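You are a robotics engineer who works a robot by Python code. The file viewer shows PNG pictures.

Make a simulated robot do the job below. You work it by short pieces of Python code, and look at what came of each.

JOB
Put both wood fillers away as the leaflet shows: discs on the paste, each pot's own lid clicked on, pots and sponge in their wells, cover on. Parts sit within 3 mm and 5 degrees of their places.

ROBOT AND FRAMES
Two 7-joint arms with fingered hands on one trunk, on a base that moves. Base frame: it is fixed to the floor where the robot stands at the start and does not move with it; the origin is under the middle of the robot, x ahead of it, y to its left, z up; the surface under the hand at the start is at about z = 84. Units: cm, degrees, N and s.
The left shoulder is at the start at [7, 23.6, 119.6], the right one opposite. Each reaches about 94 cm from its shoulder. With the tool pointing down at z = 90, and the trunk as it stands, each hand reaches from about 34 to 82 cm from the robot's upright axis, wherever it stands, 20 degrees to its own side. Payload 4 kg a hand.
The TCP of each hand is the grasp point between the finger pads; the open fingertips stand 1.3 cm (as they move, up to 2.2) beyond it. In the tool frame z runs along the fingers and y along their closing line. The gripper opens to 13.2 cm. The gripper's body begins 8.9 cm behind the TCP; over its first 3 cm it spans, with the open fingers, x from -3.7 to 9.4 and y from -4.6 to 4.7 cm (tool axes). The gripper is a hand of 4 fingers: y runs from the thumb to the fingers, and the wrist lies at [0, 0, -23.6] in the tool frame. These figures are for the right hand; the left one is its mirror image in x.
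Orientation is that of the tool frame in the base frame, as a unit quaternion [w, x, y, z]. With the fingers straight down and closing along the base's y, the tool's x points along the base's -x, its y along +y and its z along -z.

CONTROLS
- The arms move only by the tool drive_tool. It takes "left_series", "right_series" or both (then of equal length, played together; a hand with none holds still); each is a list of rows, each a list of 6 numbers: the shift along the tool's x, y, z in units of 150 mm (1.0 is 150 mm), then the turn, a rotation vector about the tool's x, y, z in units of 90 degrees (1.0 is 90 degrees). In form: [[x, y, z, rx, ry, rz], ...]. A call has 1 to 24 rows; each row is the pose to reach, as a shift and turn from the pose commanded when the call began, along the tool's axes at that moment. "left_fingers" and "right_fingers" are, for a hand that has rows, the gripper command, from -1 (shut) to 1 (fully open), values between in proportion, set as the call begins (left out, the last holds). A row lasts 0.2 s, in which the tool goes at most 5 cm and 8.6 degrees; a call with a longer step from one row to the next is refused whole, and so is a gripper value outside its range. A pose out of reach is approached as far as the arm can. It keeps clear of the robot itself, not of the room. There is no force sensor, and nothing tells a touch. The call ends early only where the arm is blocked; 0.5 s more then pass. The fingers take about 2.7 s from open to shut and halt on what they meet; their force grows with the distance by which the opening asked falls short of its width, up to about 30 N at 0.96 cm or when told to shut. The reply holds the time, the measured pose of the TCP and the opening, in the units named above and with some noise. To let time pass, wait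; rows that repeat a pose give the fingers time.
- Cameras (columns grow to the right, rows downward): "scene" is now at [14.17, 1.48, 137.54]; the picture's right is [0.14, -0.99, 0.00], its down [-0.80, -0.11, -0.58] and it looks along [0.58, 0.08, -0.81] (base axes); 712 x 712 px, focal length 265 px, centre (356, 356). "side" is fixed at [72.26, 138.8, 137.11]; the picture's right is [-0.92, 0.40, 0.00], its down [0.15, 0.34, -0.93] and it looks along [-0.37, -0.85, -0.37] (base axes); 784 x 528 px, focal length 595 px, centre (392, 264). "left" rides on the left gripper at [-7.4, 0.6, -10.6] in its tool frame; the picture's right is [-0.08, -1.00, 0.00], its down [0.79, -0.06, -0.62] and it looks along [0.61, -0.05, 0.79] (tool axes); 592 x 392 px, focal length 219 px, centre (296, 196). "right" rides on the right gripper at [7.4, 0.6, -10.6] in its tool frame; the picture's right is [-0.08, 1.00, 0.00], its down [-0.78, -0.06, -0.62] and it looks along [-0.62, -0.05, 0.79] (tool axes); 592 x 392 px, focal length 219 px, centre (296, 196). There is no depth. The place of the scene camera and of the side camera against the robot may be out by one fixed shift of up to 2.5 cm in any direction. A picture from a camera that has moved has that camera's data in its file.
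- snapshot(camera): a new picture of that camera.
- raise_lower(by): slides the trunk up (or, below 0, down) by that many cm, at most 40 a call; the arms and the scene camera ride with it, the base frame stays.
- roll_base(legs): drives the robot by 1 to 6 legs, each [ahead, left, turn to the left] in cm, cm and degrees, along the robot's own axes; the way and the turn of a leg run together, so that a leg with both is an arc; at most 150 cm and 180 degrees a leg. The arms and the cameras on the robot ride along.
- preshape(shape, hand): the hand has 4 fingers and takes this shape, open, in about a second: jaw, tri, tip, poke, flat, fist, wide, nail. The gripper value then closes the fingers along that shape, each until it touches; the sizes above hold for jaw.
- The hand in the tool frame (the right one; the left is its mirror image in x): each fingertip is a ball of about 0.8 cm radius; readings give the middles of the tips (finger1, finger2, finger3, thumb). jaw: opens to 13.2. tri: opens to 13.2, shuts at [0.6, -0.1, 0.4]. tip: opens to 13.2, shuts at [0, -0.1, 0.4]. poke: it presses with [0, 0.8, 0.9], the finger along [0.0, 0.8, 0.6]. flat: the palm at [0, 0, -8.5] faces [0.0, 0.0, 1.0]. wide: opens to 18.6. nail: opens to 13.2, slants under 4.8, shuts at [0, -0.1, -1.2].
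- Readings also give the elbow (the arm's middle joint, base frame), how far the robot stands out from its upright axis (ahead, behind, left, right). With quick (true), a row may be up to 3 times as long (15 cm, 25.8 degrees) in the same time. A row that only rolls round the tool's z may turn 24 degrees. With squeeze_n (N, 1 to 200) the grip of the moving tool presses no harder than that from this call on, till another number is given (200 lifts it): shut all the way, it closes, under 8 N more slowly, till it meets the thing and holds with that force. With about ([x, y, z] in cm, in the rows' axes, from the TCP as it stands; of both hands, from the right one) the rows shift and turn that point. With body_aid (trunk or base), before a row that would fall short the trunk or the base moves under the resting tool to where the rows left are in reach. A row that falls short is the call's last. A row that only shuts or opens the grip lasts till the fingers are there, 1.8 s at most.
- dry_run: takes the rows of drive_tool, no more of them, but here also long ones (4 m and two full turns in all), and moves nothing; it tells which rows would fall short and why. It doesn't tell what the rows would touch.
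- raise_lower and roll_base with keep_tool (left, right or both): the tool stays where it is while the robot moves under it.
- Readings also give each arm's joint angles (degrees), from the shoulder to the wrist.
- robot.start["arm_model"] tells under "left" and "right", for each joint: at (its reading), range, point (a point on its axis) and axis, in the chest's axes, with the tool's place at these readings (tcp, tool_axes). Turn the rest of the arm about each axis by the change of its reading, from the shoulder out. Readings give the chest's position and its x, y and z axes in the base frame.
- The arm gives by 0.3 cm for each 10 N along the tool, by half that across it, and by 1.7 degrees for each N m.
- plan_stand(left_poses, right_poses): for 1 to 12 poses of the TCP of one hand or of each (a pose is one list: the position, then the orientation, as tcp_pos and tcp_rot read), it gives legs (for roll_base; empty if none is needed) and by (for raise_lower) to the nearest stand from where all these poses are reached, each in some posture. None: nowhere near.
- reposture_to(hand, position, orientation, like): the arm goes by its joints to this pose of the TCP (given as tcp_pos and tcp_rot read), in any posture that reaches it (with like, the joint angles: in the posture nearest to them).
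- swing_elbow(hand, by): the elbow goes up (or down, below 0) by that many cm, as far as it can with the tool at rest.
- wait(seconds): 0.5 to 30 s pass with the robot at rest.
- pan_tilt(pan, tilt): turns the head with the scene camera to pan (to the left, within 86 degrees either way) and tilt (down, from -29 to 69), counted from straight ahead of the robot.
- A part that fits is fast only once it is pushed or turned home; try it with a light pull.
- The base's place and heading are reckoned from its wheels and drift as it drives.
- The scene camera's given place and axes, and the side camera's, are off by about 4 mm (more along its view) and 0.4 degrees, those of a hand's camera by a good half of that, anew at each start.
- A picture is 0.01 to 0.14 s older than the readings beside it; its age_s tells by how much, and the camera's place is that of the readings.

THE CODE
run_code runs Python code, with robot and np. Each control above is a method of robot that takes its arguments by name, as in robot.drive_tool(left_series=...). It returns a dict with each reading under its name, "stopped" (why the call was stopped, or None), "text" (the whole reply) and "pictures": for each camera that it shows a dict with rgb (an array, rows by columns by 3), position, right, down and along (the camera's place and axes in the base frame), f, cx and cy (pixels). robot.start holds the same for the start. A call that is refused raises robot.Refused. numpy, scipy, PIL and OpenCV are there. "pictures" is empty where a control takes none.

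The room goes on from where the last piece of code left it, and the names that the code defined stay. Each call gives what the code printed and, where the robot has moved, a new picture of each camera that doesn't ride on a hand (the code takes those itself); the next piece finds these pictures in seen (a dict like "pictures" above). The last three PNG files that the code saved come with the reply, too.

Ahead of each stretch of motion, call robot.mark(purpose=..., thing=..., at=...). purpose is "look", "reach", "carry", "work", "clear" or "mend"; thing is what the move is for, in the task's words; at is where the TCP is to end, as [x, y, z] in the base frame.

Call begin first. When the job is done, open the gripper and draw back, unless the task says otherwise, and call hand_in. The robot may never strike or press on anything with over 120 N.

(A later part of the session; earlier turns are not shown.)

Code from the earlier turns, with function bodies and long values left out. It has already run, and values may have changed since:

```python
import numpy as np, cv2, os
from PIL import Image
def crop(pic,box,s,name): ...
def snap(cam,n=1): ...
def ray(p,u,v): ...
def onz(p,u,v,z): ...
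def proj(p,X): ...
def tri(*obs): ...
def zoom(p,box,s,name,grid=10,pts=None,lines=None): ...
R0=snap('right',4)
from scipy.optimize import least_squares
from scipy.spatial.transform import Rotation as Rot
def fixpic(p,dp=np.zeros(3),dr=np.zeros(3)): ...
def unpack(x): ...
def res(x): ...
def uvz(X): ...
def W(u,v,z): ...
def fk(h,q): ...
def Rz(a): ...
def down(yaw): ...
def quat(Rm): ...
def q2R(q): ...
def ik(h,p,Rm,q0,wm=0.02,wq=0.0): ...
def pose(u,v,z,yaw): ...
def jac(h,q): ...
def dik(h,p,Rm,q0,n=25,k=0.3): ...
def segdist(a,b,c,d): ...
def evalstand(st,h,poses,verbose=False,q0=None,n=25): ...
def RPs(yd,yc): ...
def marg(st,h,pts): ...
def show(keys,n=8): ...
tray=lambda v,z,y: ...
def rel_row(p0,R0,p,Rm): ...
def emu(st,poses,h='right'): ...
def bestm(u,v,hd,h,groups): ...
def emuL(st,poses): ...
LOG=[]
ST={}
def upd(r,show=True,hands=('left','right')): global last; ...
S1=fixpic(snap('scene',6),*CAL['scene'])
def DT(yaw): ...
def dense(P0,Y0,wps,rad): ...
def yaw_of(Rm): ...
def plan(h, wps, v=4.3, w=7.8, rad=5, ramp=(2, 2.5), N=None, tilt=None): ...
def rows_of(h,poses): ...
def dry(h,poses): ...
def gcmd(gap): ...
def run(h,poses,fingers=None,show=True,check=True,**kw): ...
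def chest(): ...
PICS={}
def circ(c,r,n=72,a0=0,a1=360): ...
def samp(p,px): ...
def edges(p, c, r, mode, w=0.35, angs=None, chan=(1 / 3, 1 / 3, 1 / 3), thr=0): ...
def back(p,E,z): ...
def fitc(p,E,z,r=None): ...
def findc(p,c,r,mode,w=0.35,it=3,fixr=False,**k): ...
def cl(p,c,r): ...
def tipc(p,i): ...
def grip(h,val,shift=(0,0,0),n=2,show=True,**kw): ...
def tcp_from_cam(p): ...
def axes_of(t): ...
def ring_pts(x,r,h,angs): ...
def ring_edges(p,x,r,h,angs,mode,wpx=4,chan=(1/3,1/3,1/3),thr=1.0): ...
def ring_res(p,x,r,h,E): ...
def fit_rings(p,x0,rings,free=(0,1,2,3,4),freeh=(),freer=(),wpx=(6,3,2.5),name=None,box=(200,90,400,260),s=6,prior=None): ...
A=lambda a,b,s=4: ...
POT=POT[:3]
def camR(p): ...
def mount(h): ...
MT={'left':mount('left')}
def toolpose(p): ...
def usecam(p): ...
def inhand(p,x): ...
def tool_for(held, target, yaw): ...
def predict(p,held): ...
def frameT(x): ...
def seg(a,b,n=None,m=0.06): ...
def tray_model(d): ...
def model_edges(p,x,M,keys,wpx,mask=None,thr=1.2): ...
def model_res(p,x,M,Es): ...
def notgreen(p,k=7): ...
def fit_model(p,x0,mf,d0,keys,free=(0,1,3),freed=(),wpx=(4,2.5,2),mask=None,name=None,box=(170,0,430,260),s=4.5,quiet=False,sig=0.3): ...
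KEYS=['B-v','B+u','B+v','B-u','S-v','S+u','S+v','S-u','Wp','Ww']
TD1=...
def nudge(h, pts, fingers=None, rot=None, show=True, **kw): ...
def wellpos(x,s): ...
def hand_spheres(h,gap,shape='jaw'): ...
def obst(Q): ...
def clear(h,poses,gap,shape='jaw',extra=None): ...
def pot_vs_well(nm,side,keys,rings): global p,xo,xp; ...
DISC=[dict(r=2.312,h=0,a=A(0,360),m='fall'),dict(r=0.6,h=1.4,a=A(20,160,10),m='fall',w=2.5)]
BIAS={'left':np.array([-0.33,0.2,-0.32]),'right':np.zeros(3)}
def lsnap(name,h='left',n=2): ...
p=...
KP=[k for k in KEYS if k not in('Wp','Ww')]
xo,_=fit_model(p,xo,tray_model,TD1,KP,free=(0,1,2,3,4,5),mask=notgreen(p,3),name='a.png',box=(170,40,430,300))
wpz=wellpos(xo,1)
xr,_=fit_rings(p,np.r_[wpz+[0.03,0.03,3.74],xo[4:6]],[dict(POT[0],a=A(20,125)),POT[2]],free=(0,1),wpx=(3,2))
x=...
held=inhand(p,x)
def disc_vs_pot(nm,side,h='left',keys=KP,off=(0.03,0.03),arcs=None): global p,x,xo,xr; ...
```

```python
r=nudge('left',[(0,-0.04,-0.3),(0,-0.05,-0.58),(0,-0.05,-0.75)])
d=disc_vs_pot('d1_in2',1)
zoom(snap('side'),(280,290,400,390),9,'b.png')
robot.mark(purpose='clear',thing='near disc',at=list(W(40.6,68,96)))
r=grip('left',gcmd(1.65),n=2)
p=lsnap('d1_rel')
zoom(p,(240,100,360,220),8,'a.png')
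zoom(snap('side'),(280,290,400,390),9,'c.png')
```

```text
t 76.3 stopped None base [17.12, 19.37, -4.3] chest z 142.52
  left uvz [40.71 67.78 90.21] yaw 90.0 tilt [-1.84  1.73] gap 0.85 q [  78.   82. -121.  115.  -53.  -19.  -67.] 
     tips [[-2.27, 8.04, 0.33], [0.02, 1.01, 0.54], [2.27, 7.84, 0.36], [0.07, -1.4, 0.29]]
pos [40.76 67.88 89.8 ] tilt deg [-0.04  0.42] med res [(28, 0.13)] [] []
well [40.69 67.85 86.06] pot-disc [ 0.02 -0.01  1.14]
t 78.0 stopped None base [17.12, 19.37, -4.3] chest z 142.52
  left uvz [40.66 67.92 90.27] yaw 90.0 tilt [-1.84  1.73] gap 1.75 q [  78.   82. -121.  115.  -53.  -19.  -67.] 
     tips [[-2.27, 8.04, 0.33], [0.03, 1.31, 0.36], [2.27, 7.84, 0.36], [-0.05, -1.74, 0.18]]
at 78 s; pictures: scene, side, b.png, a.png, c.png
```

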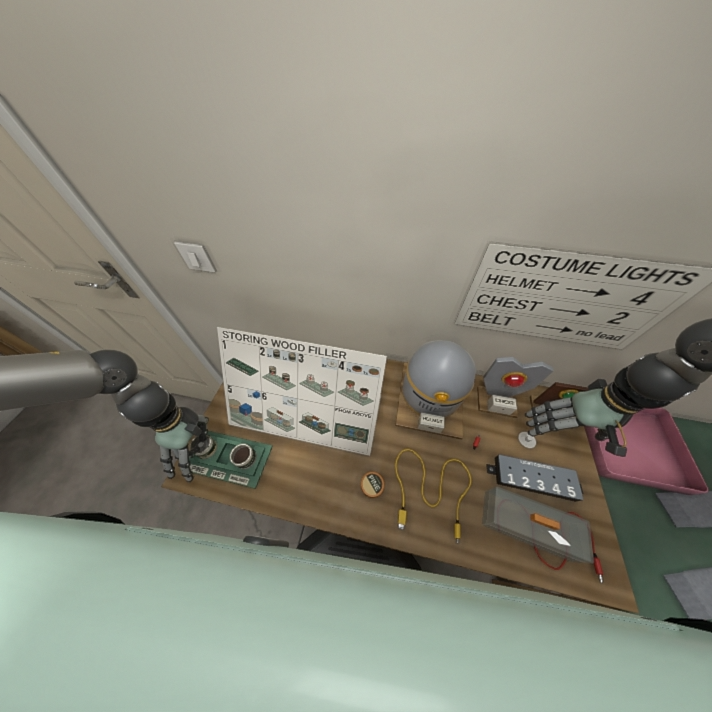

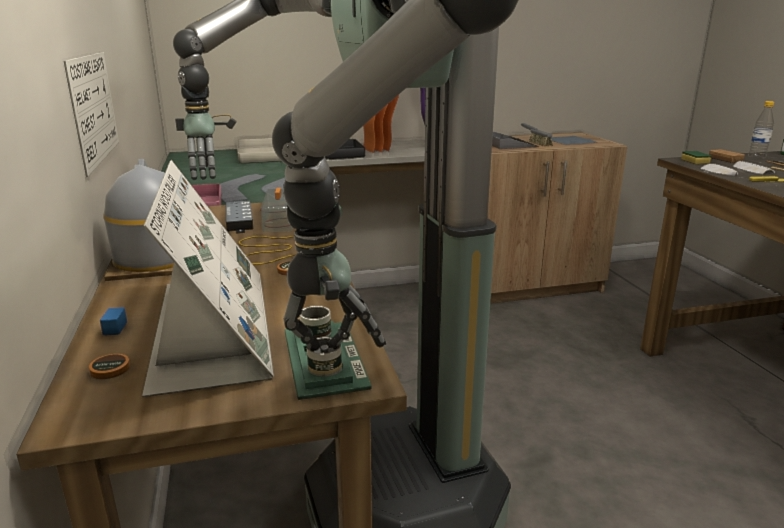

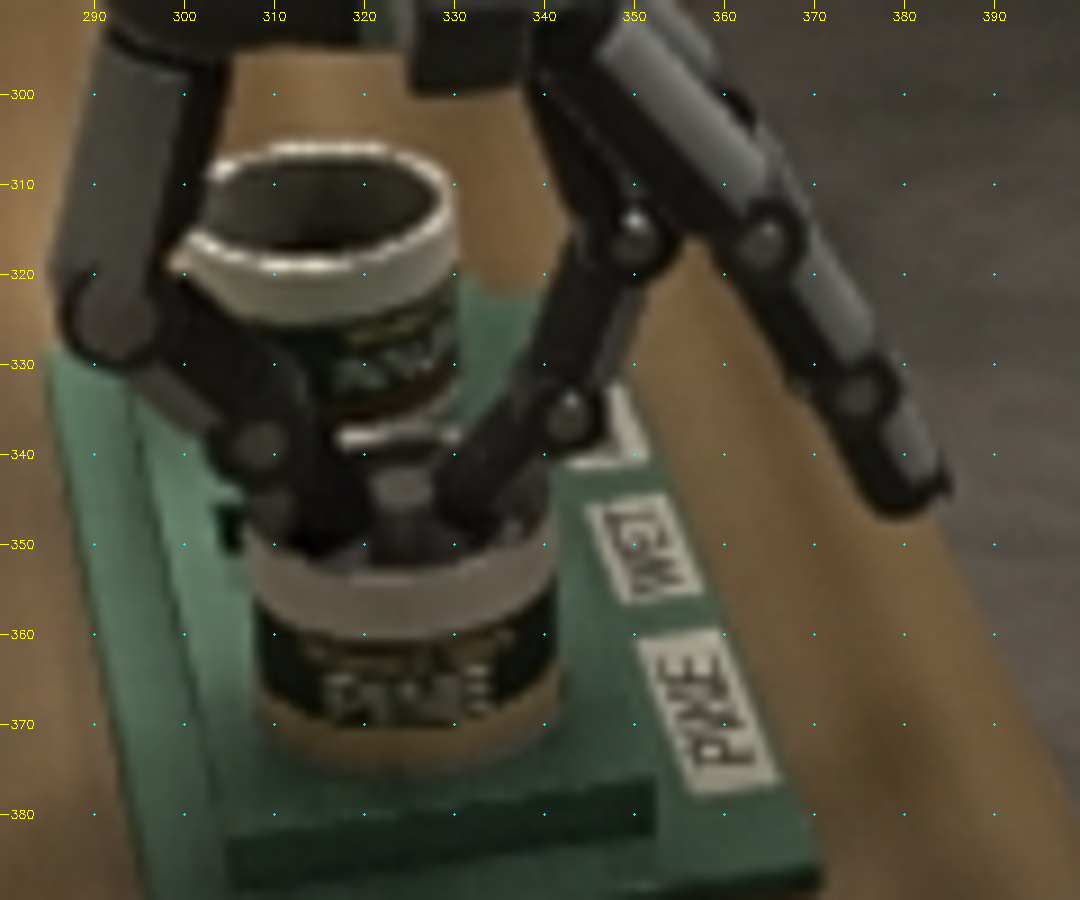

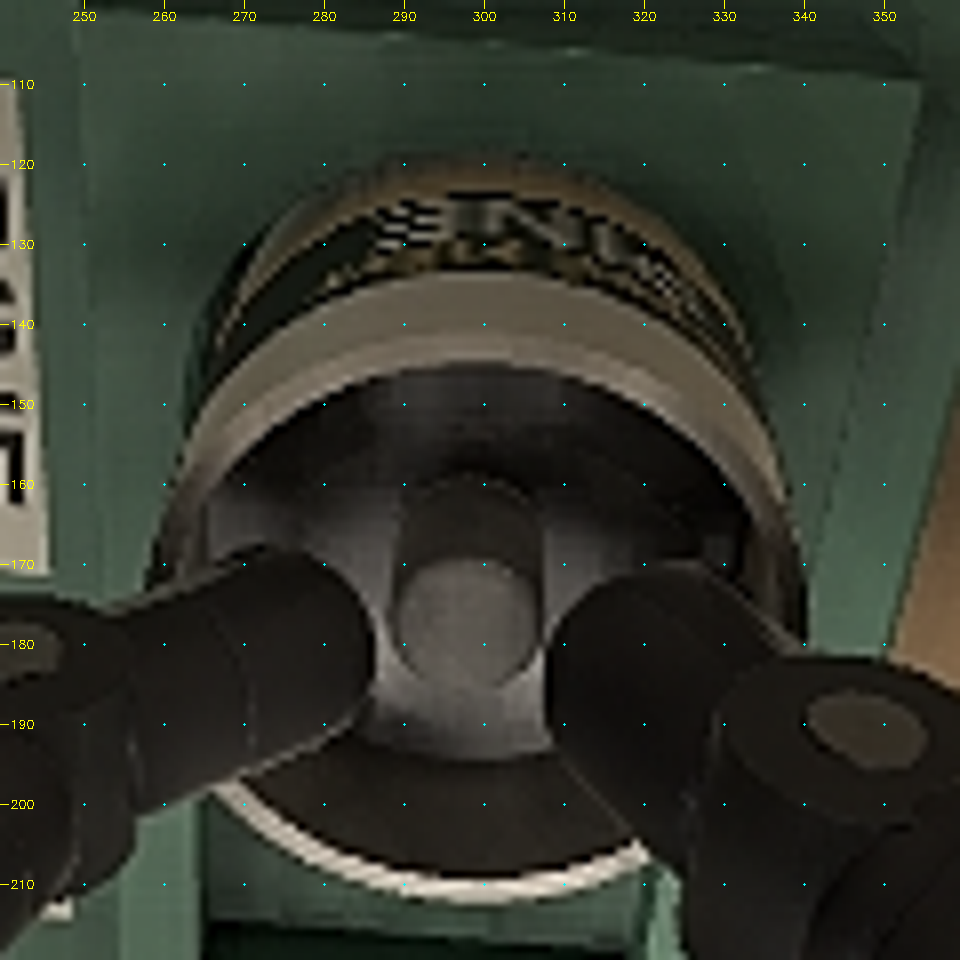

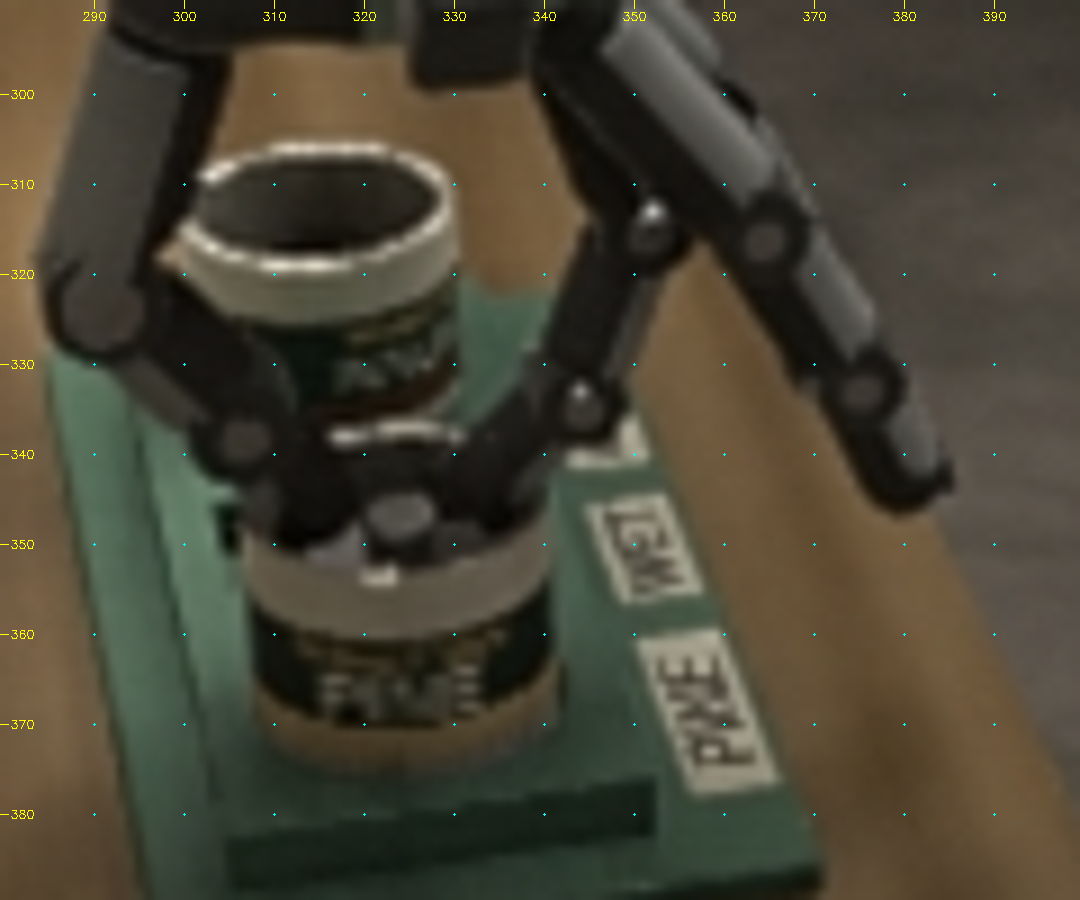

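```python
p=lsnap('d2_hover',h='right')
c0=uvz(onz(p,*proj(p,W(61.9,-18.8,84.3)),84.3))
c,r_,e,E=findc(p,c0,2.3,'fall',w=0.9,it=4); print(c,r_,e)
x,_=fit_rings(p,np.r_[c,0,0],[DISC[0]],free=(0,1,2)); xd2=x.copy()
print('plug',uvz(onz(S1,478.5,438,84.6)),uvz(onz(S1,476.3,448.5,84.6)),'chest base',uvz(onz(S1,479,409.5,84.5)),uvz(onz(S1,516,417,84.5)))
zoom(p,(0,0,592,392),2.3,'a.png',grid=20,lines=[cl(p,x[:3],2.312)]+[tipc(p,i) for i in range(4)])
zoom(p,(130,150,220,230),10,'b.png',lines=[tipc(p,3)])
zoom(p,(370,100,480,230),8,'c.png',lines=[tipc(p,i) for i in range(3)])
```

```text
[ 62.36 -18.61  84.3 ] 2.289749160392733 0.008679935628408852
pos [ 62.46 -18.61  84.03] tilt deg [0. 0.] med res [(91, 0.05)] [] []
plug [59.52 -4.8  84.6 ] [56.39 -4.07 84.6 ] chest base [68.51 -5.41 84.5 ] [ 68.37 -15.97  84.5 ]
at 78 s; pictures: a.png, b.png, c.png
```

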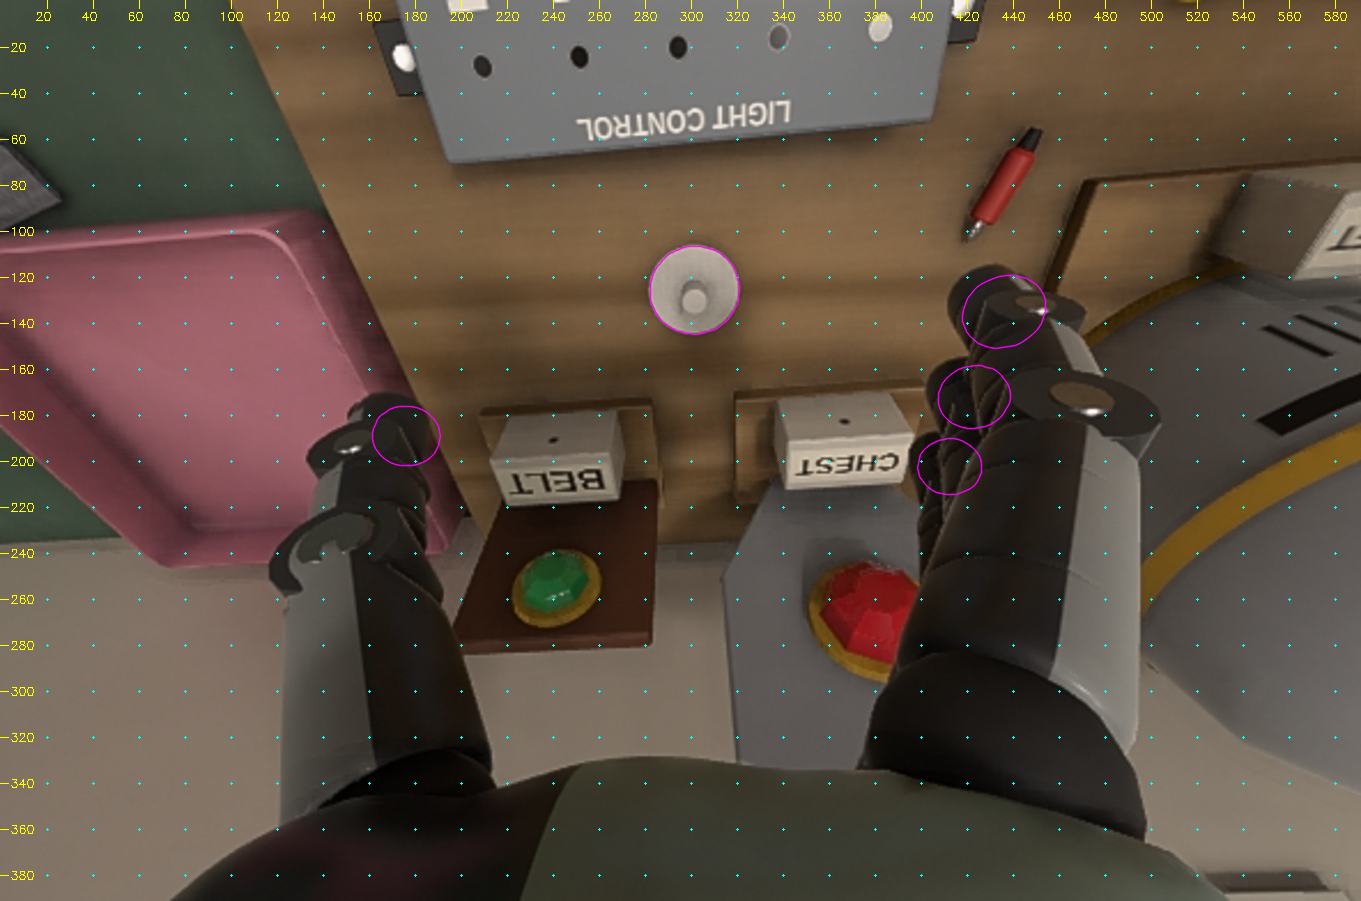

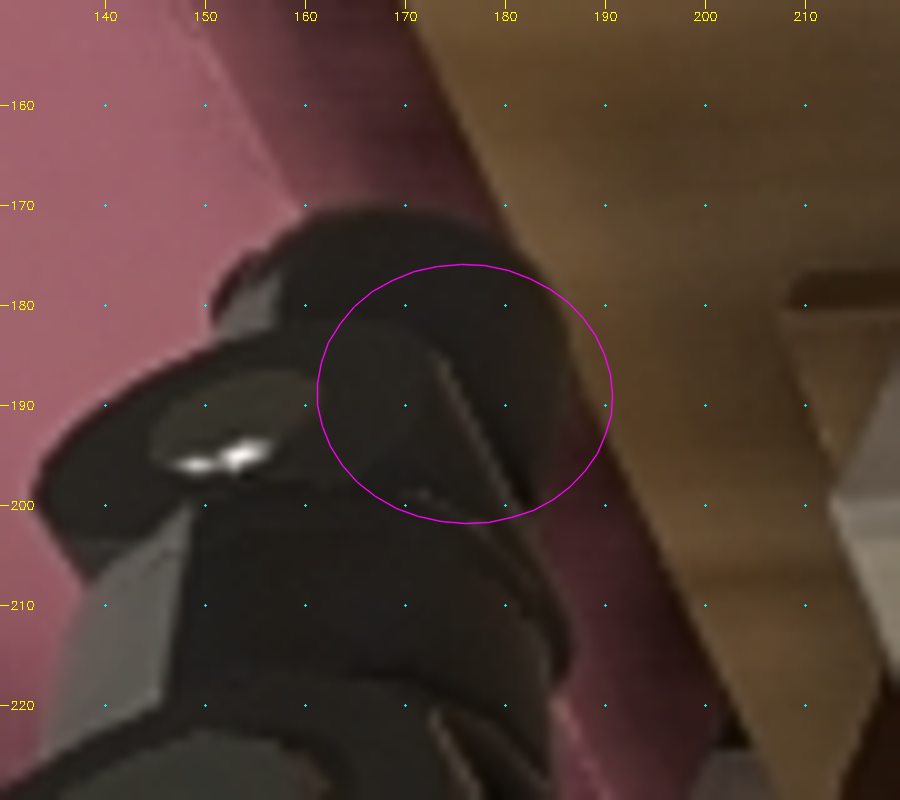

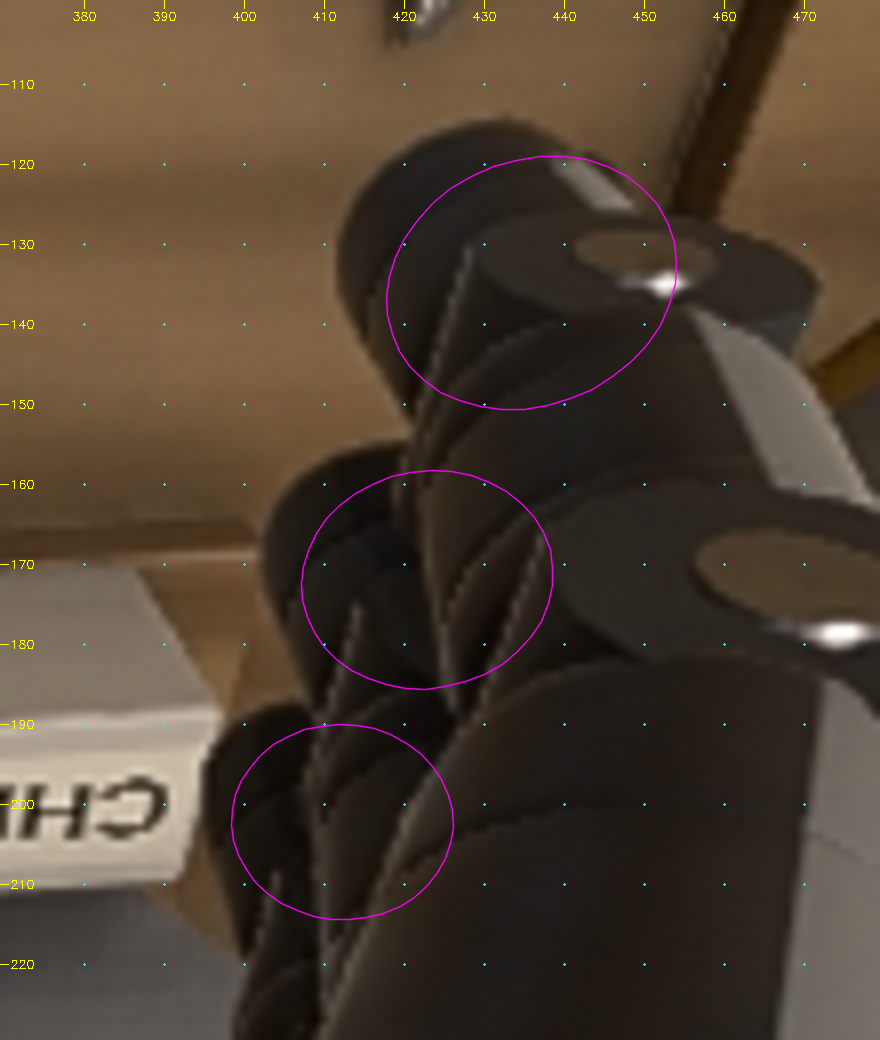

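```python
pL=PICS['pp_hover']; pR=PICS['d2_hover']
def br(im): return (255*(im/255.)**0.6).astype(np.uint8)
ML=br(pL['rgb'][:,::-1].copy()); MR=br(pR['rgb'])
zoom(ML,(385,100,515,215),6,'t1.png'); zoom(MR,(385,100,515,215),6,'t2.png')
Image.fromarray(np.hstack([np.array(Image.open('t1.png')),np.array(Image.open('t2.png'))])).save('a.png')
zoom(ML,(105,160,215,270),6,'t1.png'); zoom(MR,(105,160,215,270),6,'t2.png')
Image.fromarray(np.hstack([np.array(Image.open('t1.png')),np.array(Image.open('t2.png'))])).save('b.png')
os.remove('t1.png'); os.remove('t2.png')
```

```text
at 78 s; pictures: a.png, b.png
```

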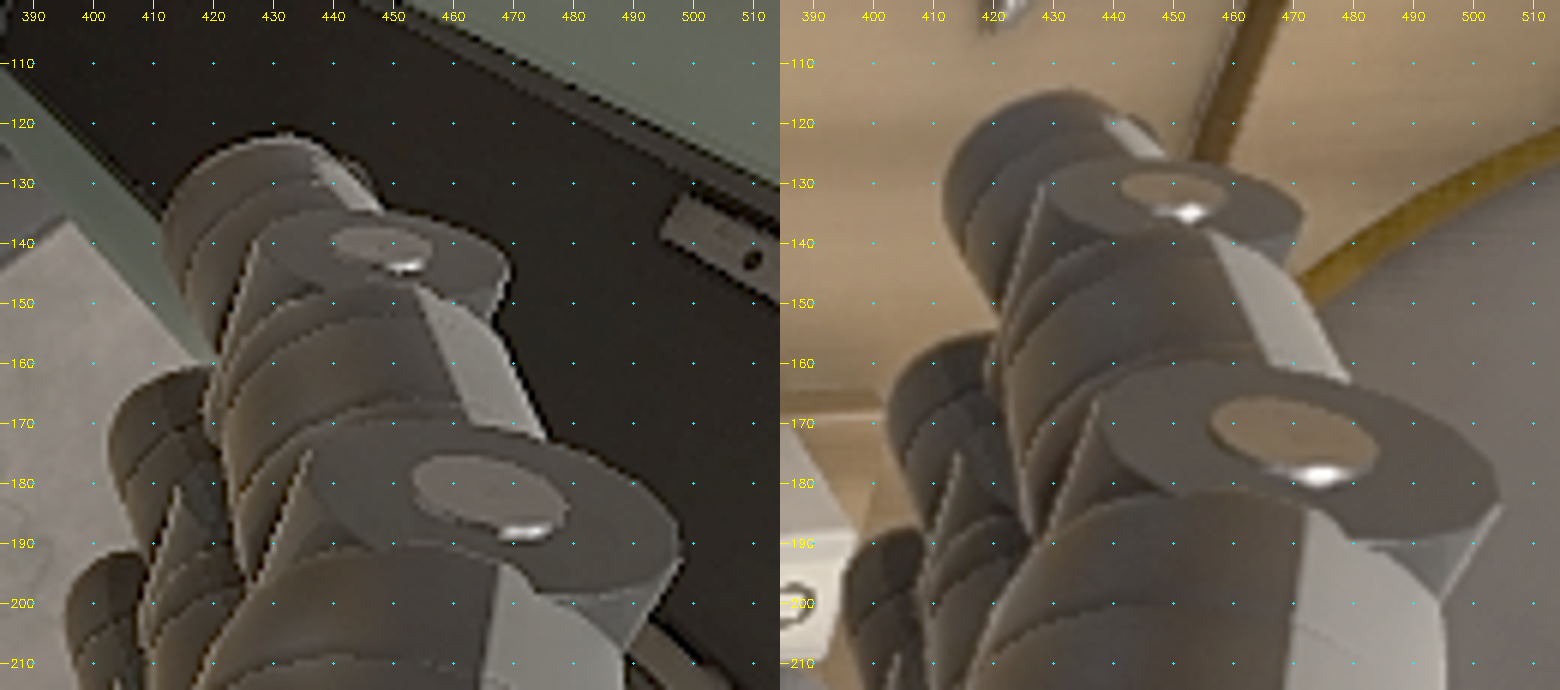

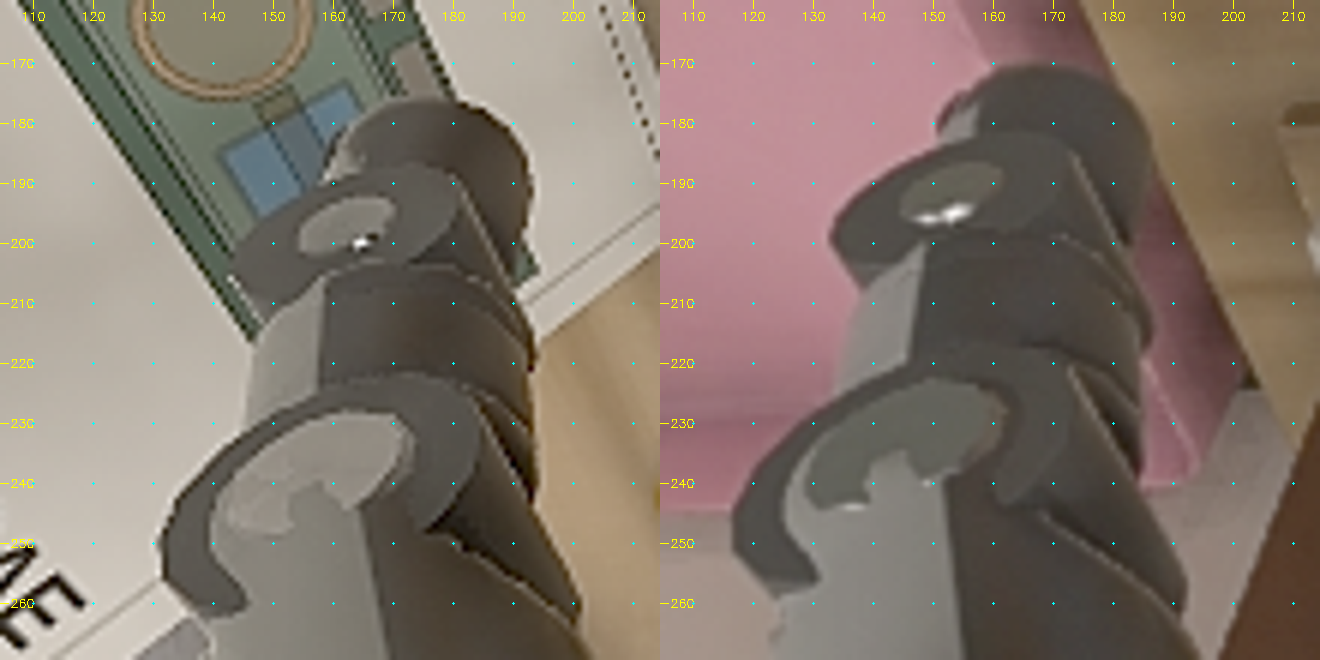

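```python
tL,RL=MT['left']; Mx=np.diag([-1.,1,1])
camLm=dict(position=Mx@tL,right=-(Mx@RL[:,0]),down=Mx@RL[:,1],along=Mx@RL[:,2],f=219.,cx=295.5,cy=195.5)
tR,RR_=mount('right')[:2]
# average the right mount over more readings
for pic,rr in ((R0,LOG[0]),): pass
print(tR,camLm['position'])
F=[((448.3,140.4),(450,131.3),3.15),((466,181.5),(470.2,172.6),3.3),((411.7,139.5),(411.6,132.5),2.3),((402.5,174),(402.3,168.5),0),((395.3,200),(394.7,196.5),-2.3),((193.2,191),(186.5,185),0),((162.2,197.2),(153.2,191.7),1.0),((156.3,238.2),(144.8,233.5),1.2)]
P3=[]
for a,b,xx in F:
    o,d=ray(camLm,*a); P3.append(o+d*(xx-o[0])/d[0])
P3=np.array(P3); print(P3)
def camR_(z):
    Rm=Rot.from_rotvec(z[3:]).as_matrix()@RR_
    return dict(position=tR+z[:3],right=Rm[:,0],down=Rm[:,1],along=Rm[:,2],f=219.,cx=295.5,cy=195.5)
so=least_squares(lambda z:np.r_[(proj(camR_(z),P3)-[f[1] for f in F]).ravel()/0.7,z[3:]/np.radians(0.3)],np.zeros(6))
print(so.x[:3],np.degrees(so.x[3:]),so.fun.round(1))
```

```text
[  7.45   0.47 -10.52] [  7.74   0.63 -10.97]
[[ 3.15  7.08 -1.79]
 [ 3.3   5.83 -5.09]
 [ 2.3   6.56  0.33]
 [ 0.    6.61  0.44]
 [-2.3   6.73  0.71]
 [ 0.   -6.44  0.05]
 [ 1.   -7.09 -1.76]
 [ 1.2  -5.7  -4.89]]
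[-0.16  0.28 -0.28] [-0.   -0.12 -0.13] [ 0.4  0.8 -0.4 -0.5  0.5 -0.2 -0.1  0.2  0.  -0.9 -0.   1.3  0.  -0.1 -0.2 -0.4 -0.  -0.4 -0.4]
at 78 s; pictures: none, as the robot has not moved
```

```python
BIAS['right']=np.array([-0.13,0.21,-0.23]); MT['right']=(np.array([7.29,0.75,-10.80]),RR_)
p=lsnap('d2_hover',h='right'); x,_=fit_rings(p,xd2+[0,0,0.2,0,0],[DISC[0]],free=(0,1,2)); xd2=x.copy()
tp=uvz(W(x[0],x[1],84.27)-DT(0)@np.array([0.0,-0.15,2.3])); print(tp)
robot.mark(purpose='reach',thing='far disc',at=list(W(tp[0],tp[1],85.9)))
r=upd(robot.preshape(shape='tip',hand='right'),hands=('right',))
p=lsnap('d2_hover2',h='right'); usecam(p)
plR=plan('right',[(tp[0],tp[1],91,0),(*tp,0)],v=1.6,rad=3,ramp=(2,4),N=12)
s=uvz(ST['left']['p']); plL=plan('left',[(s[0],s[1],97.5,90)],v=1.2,ramp=(3,3),N=len(plR))
print(len(plR),len(plL),dry('right',plR),dry('left',plL))
r=upd(robot.drive_tool(left_series=rows_of('left',plL),right_series=rows_of('right',plR),right_fingers=gcmd(2.4),squeeze_n=7))
p=lsnap('d2_pre',h='right')
DHR=[dict(DISC[0],a=np.r_[A(105,255),A(-25,25)])]
x,_=fit_rings(p,xd2,DHR,free=(0,1,2)); print(inhand(p,x))
zoom(p,(220,110,380,240),6,'a.png',lines=[tipc(p,1),tipc(p,3),cl(p,x[:3]+[0,0,1.4],0.6)])
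pl_=lsnap('d1_check')
zoom(pl_,(230,60,370,280),5,'b.png')
```

```text
pos [ 62.59 -18.4   84.27] tilt deg [0. 0.] med res [(91, 0.05)] [] []
[ 62.59 -18.25  86.57]
t 78.9 stopped None base [17.12, 19.37, -4.3] chest z 142.4
  right uvz [ 60.19 -19.15  99.05] yaw -0.0 tilt [0.21 0.25] gap 13.2 q [  97.   73. -122.  105.  -65.   -4.   36.] 
     tips [[2.31, 10.18, -1.1], [0.02, 7.41, 0.47], [-2.28, 10.04, -1.02], [0.0, -7.61, 0.47]]
12 12 every row is in reach every row is in reach
t 82.8 stopped None base [17.12, 19.37, -4.3] chest z 142.37
  left uvz [40.61 67.83 97.34] yaw 90.0 tilt [-0.34  0.14] gap 1.68 q [  84.   92. -113.  124.  -65.  -16.  -66.] 
     tips [[-2.27, 8.04, 0.33], [-0.1, 1.49, 0.54], [2.27, 7.84, 0.36], [-0.01, -1.71, 0.3]]
  right uvz [ 62.62 -18.55  86.62] yaw -0.1 tilt [-0.02  0.23] gap 2.52 q [  79.   60. -122.   87.  -48.   -4.   32.] 
     tips [[2.23, 9.81, -0.84], [-0.01, 1.99, 0.47], [-2.27, 9.83, -0.85], [-0.03, -2.22, 0.32]]
pos [ 62.49 -18.51  84.32] tilt deg [0. 0.] med res [(51, 0.04)] [] []
(array([0.03, 0.03, 2.15]), array([ 0.,  0., -1.]))
at 83 s; pictures: scene, side, a.png, b.png
```

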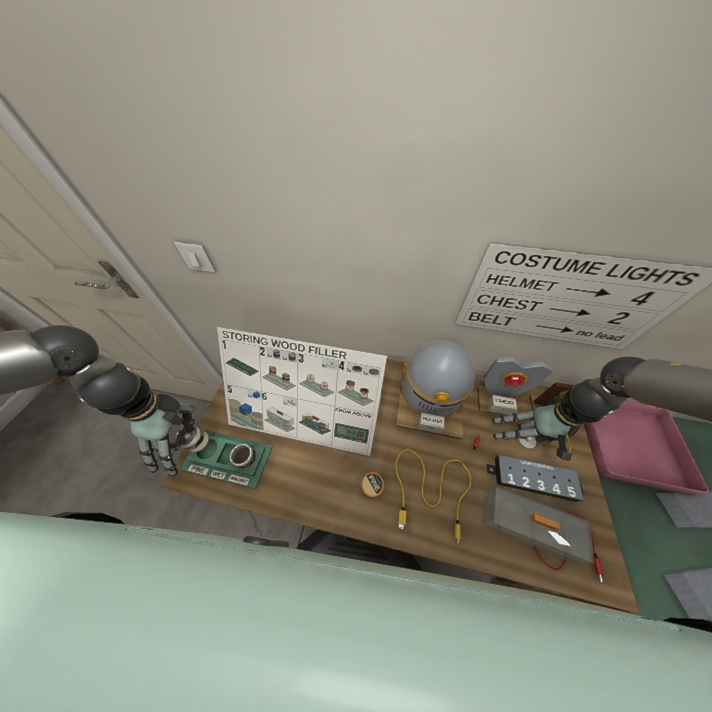

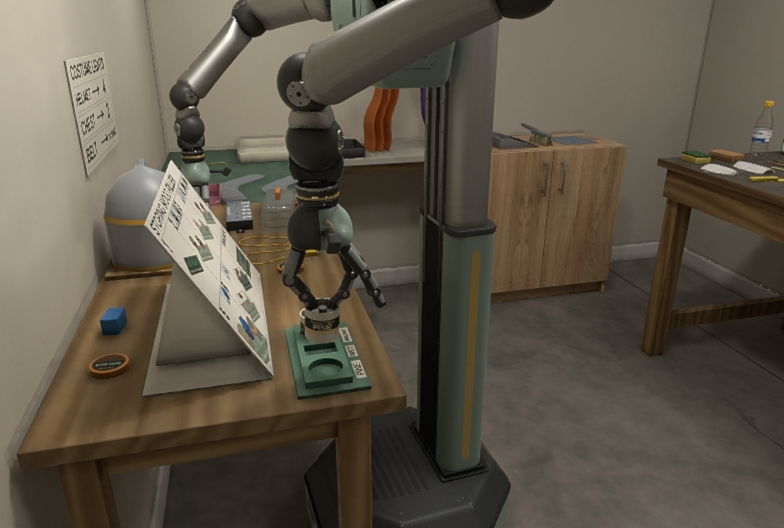

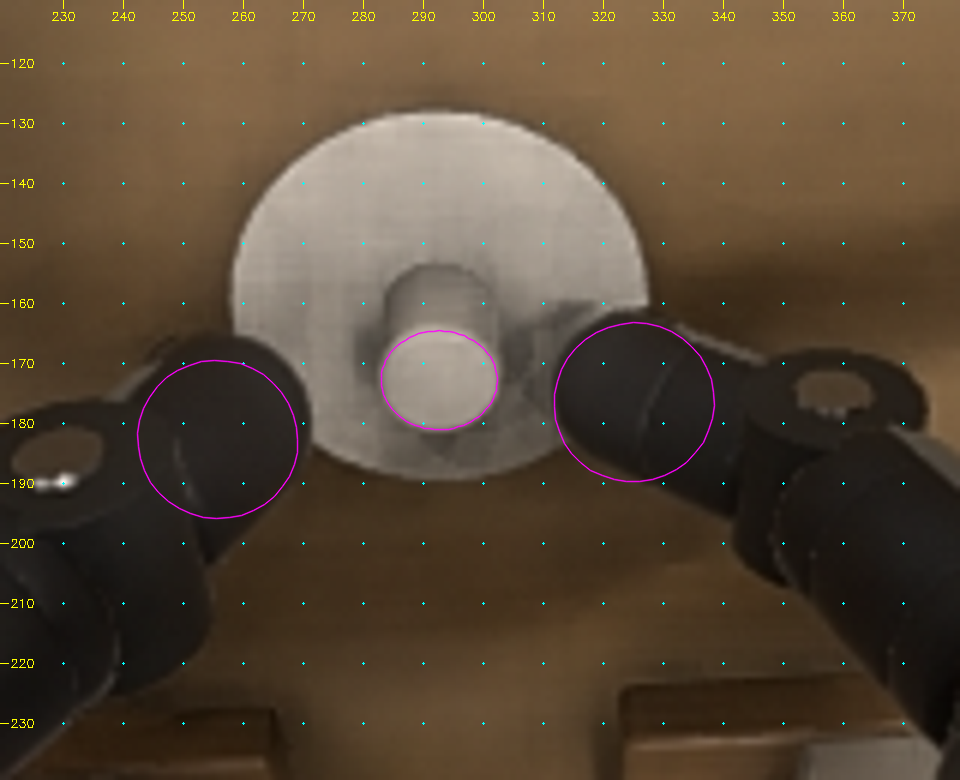

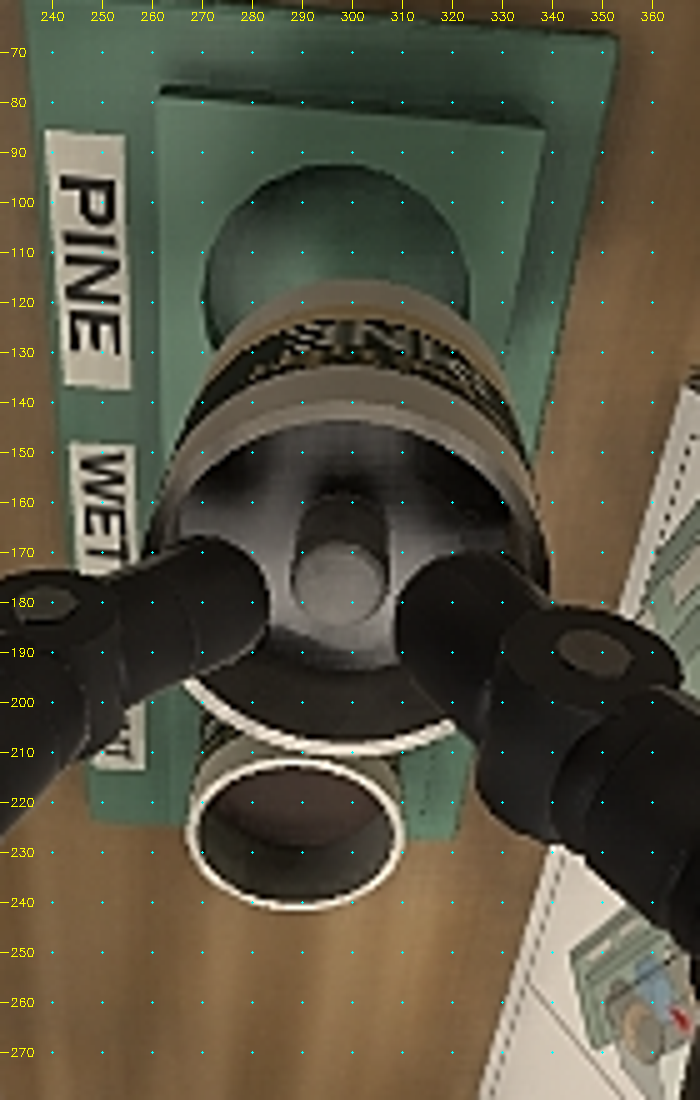

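```python
p=PICS['d1_check']; pt,Rt=toolpose(p); s=uvz(pt); print(s)
POTi=[dict(POT[0],a=np.r_[A(10,170),A(232,300)]),POT[1],POT[2]]
xp,_=fit_rings(p,[s[0],s[1],s[2]-0.55,0,0],POTi,name='a.png',box=(240,90,360,230),s=7,wpx=(4,3,2)); heldP=inhand(p,xp); print(heldP,'bottom',uvz(ring_pts(xp,0,-5,[0])[0]))
xo,_=fit_model(p,np.array([40.7,62.07,86.08,0,0,0.]),tray_model,TD1,['B+u','B+v','B-u','Wp'],free=(0,1,2,3,4,5),mask=notgreen(p,3),name='b.png'); print('well',wellpos(xo,1))
zoom(snap('side'),(280,270,400,400),8,'c.png')
```

```text
[40.52 67.8  97.3 ]
pos [40.68 67.72 96.52] tilt deg [-2.45  2.12] med res [(59, 0.1), (22, 0.1), (28, 0.14)] [] []
(array([ 0.07, -0.16,  0.78]), array([-0.04,  0.05, -1.  ])) bottom [40.89 67.54 91.53]
pose [40.58 61.97 85.92] yaw,tilt [-0.04  0.   -0.53] dims  {'B+u': (16, -0.01, 0.13), 'B+v': (20, 0.04, 0.1), 'B-u': (29, -0.1, 0.17), 'Wp': (33, 0.01, 0.12)}
well [40.58 67.81 85.97]
at 83 s; pictures: a.png, b.png, c.png
```

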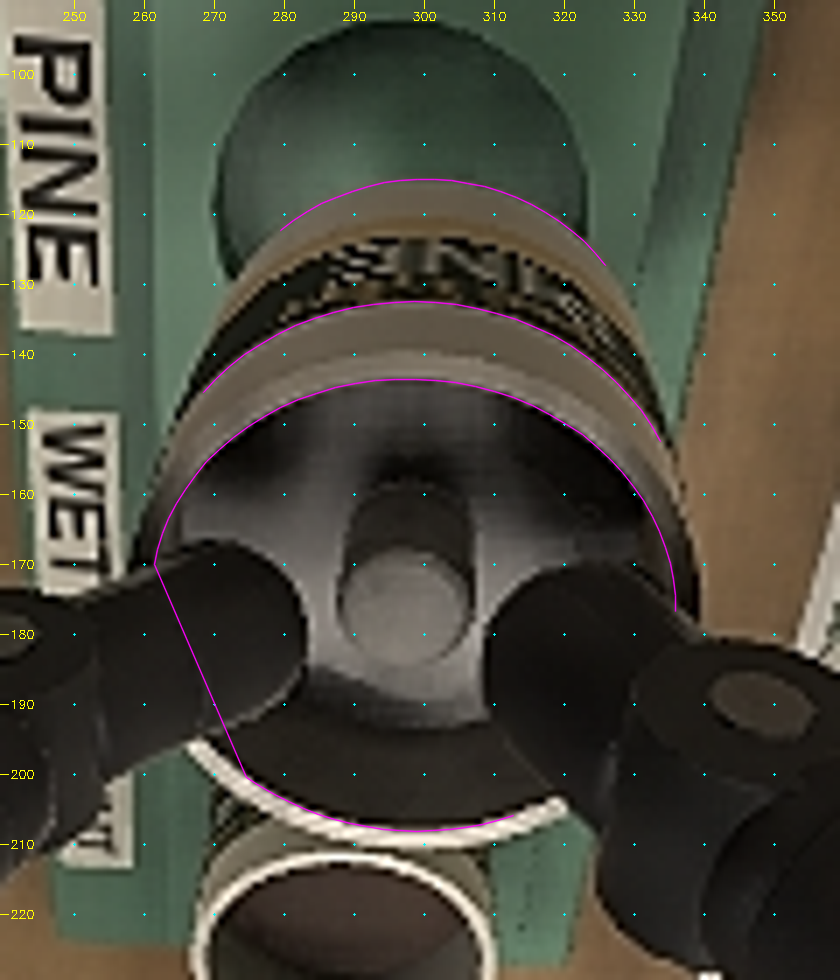

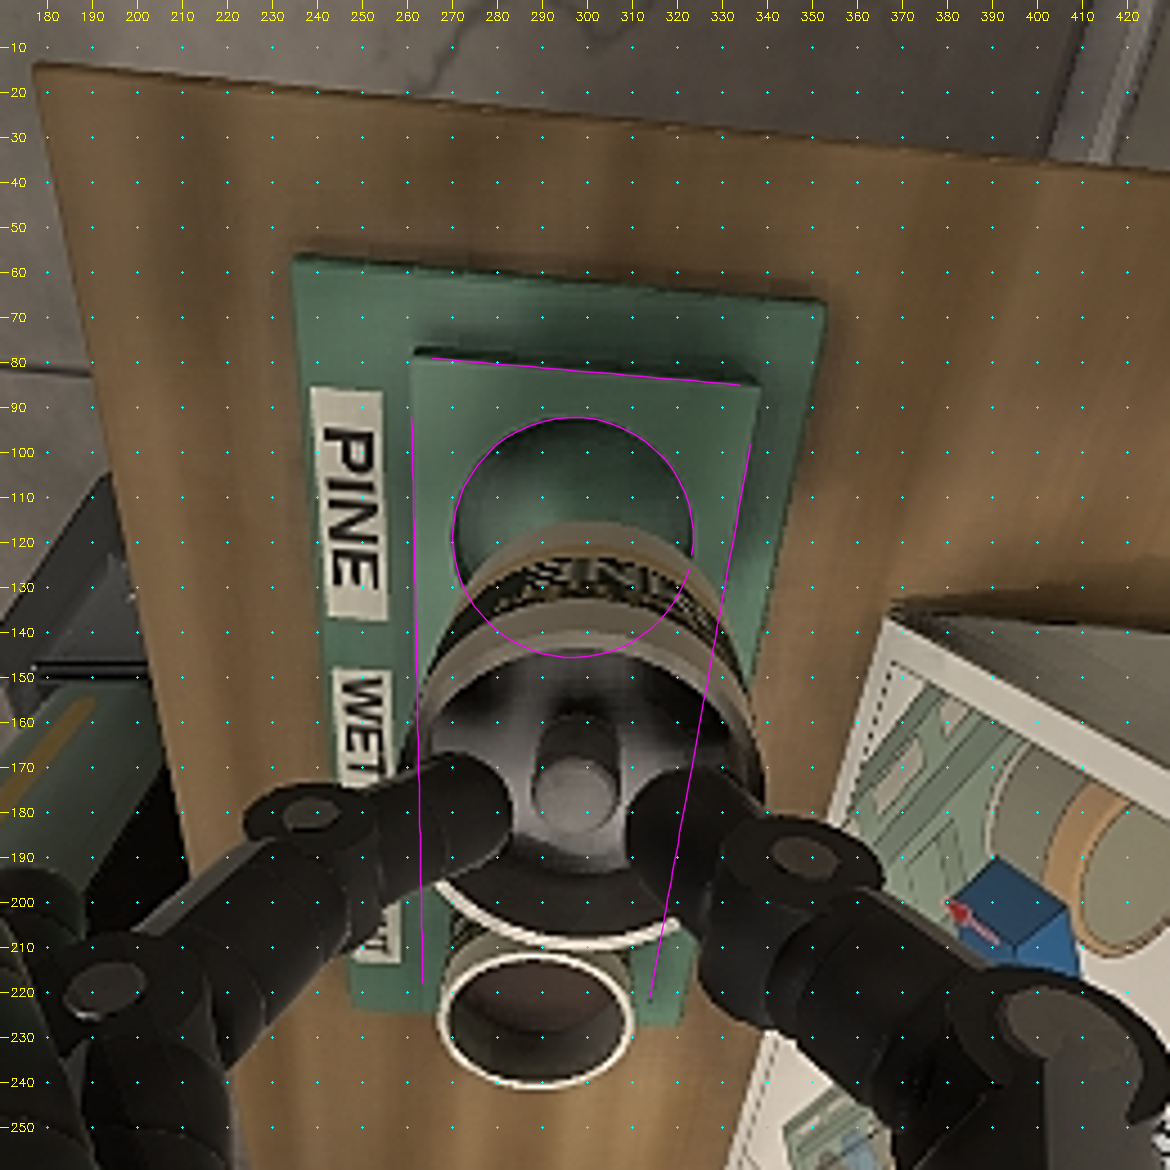

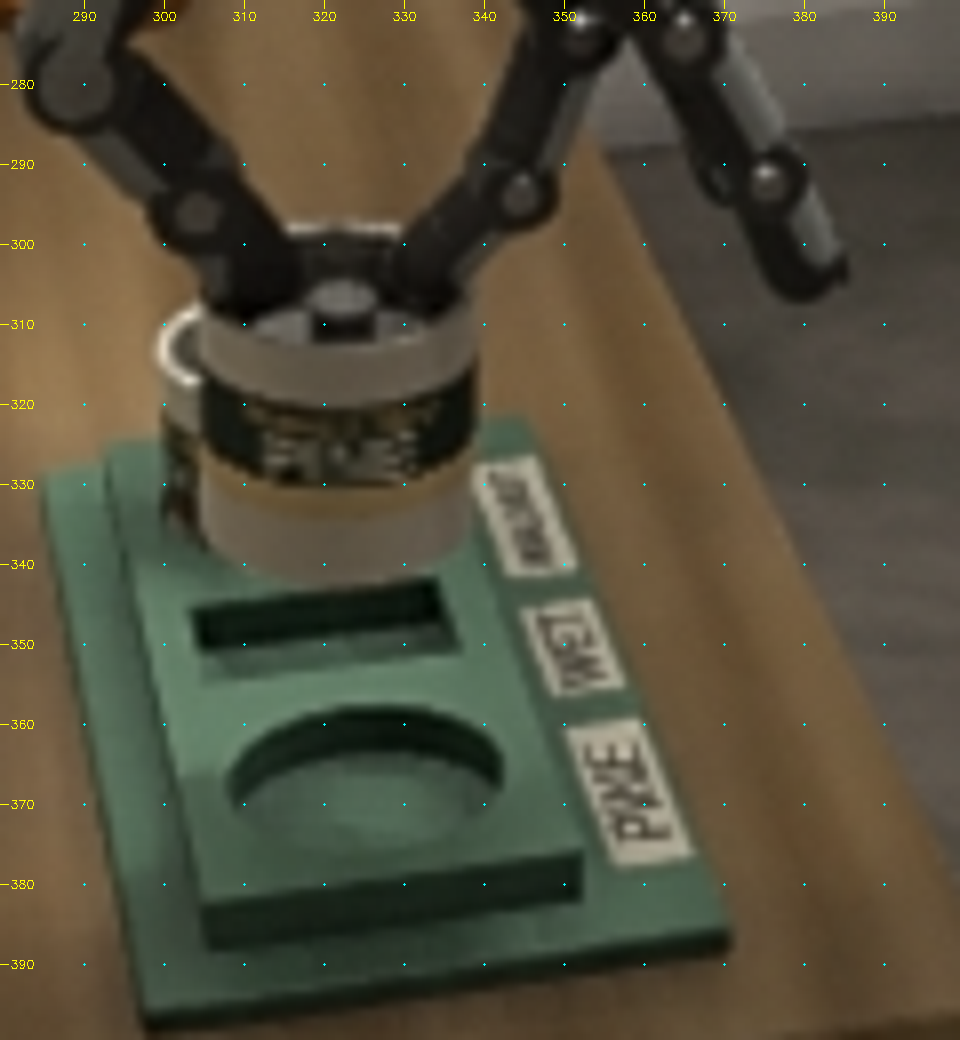

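```python
usecam(p); held=heldP
tp,w=tool_for(held,(40.6,67.83,91.4),90); print(tp,np.degrees(w))
robot.mark(purpose='mend',thing='pine pot',at=list(W(tp[0],tp[1],tp[2]-1.65)))
pl=plan('left',[(*tp,90)],v=1.3,ramp=(2,3),tilt=w); print(len(pl))
r=run('left',pl)
d=pot_vs_well('pp_back0',1,['B+u','B+v','B-u','Wp','S-v','S+u','S-u'],POTi)
zoom(p,(220,70,380,230),6,'a.png')
```

```text
[40.47 67.87 92.19] [ 2.55  2.33 -0.  ]
7
t 84.5 stopped None base [17.12, 19.37, -4.3] chest z 142.37
  left uvz [40.67 67.94 92.19] yaw 90.0 tilt [-2.41  1.77] gap 1.56 q [  78.   84. -117.  117.  -58.  -19.  -66.] 
     tips [[-2.27, 8.04, 0.33], [-0.05, 1.5, 0.6], [2.27, 7.84, 0.36], [-0.01, -1.71, 0.3]]
pos [40.85 67.84 91.47] tilt deg [-0.54  0.4 ] med res [(59, 0.08), (23, 0.05), (28, 0.13)] [] []
well [40.79 67.76 86.04] well-bottom [-0.11 -0.04 -0.43] inhand (array([ 0.08, -0.15,  0.8 ]), array([-0.04,  0.05, -1.  ]))
at 84 s; pictures: scene, side, a.png
```

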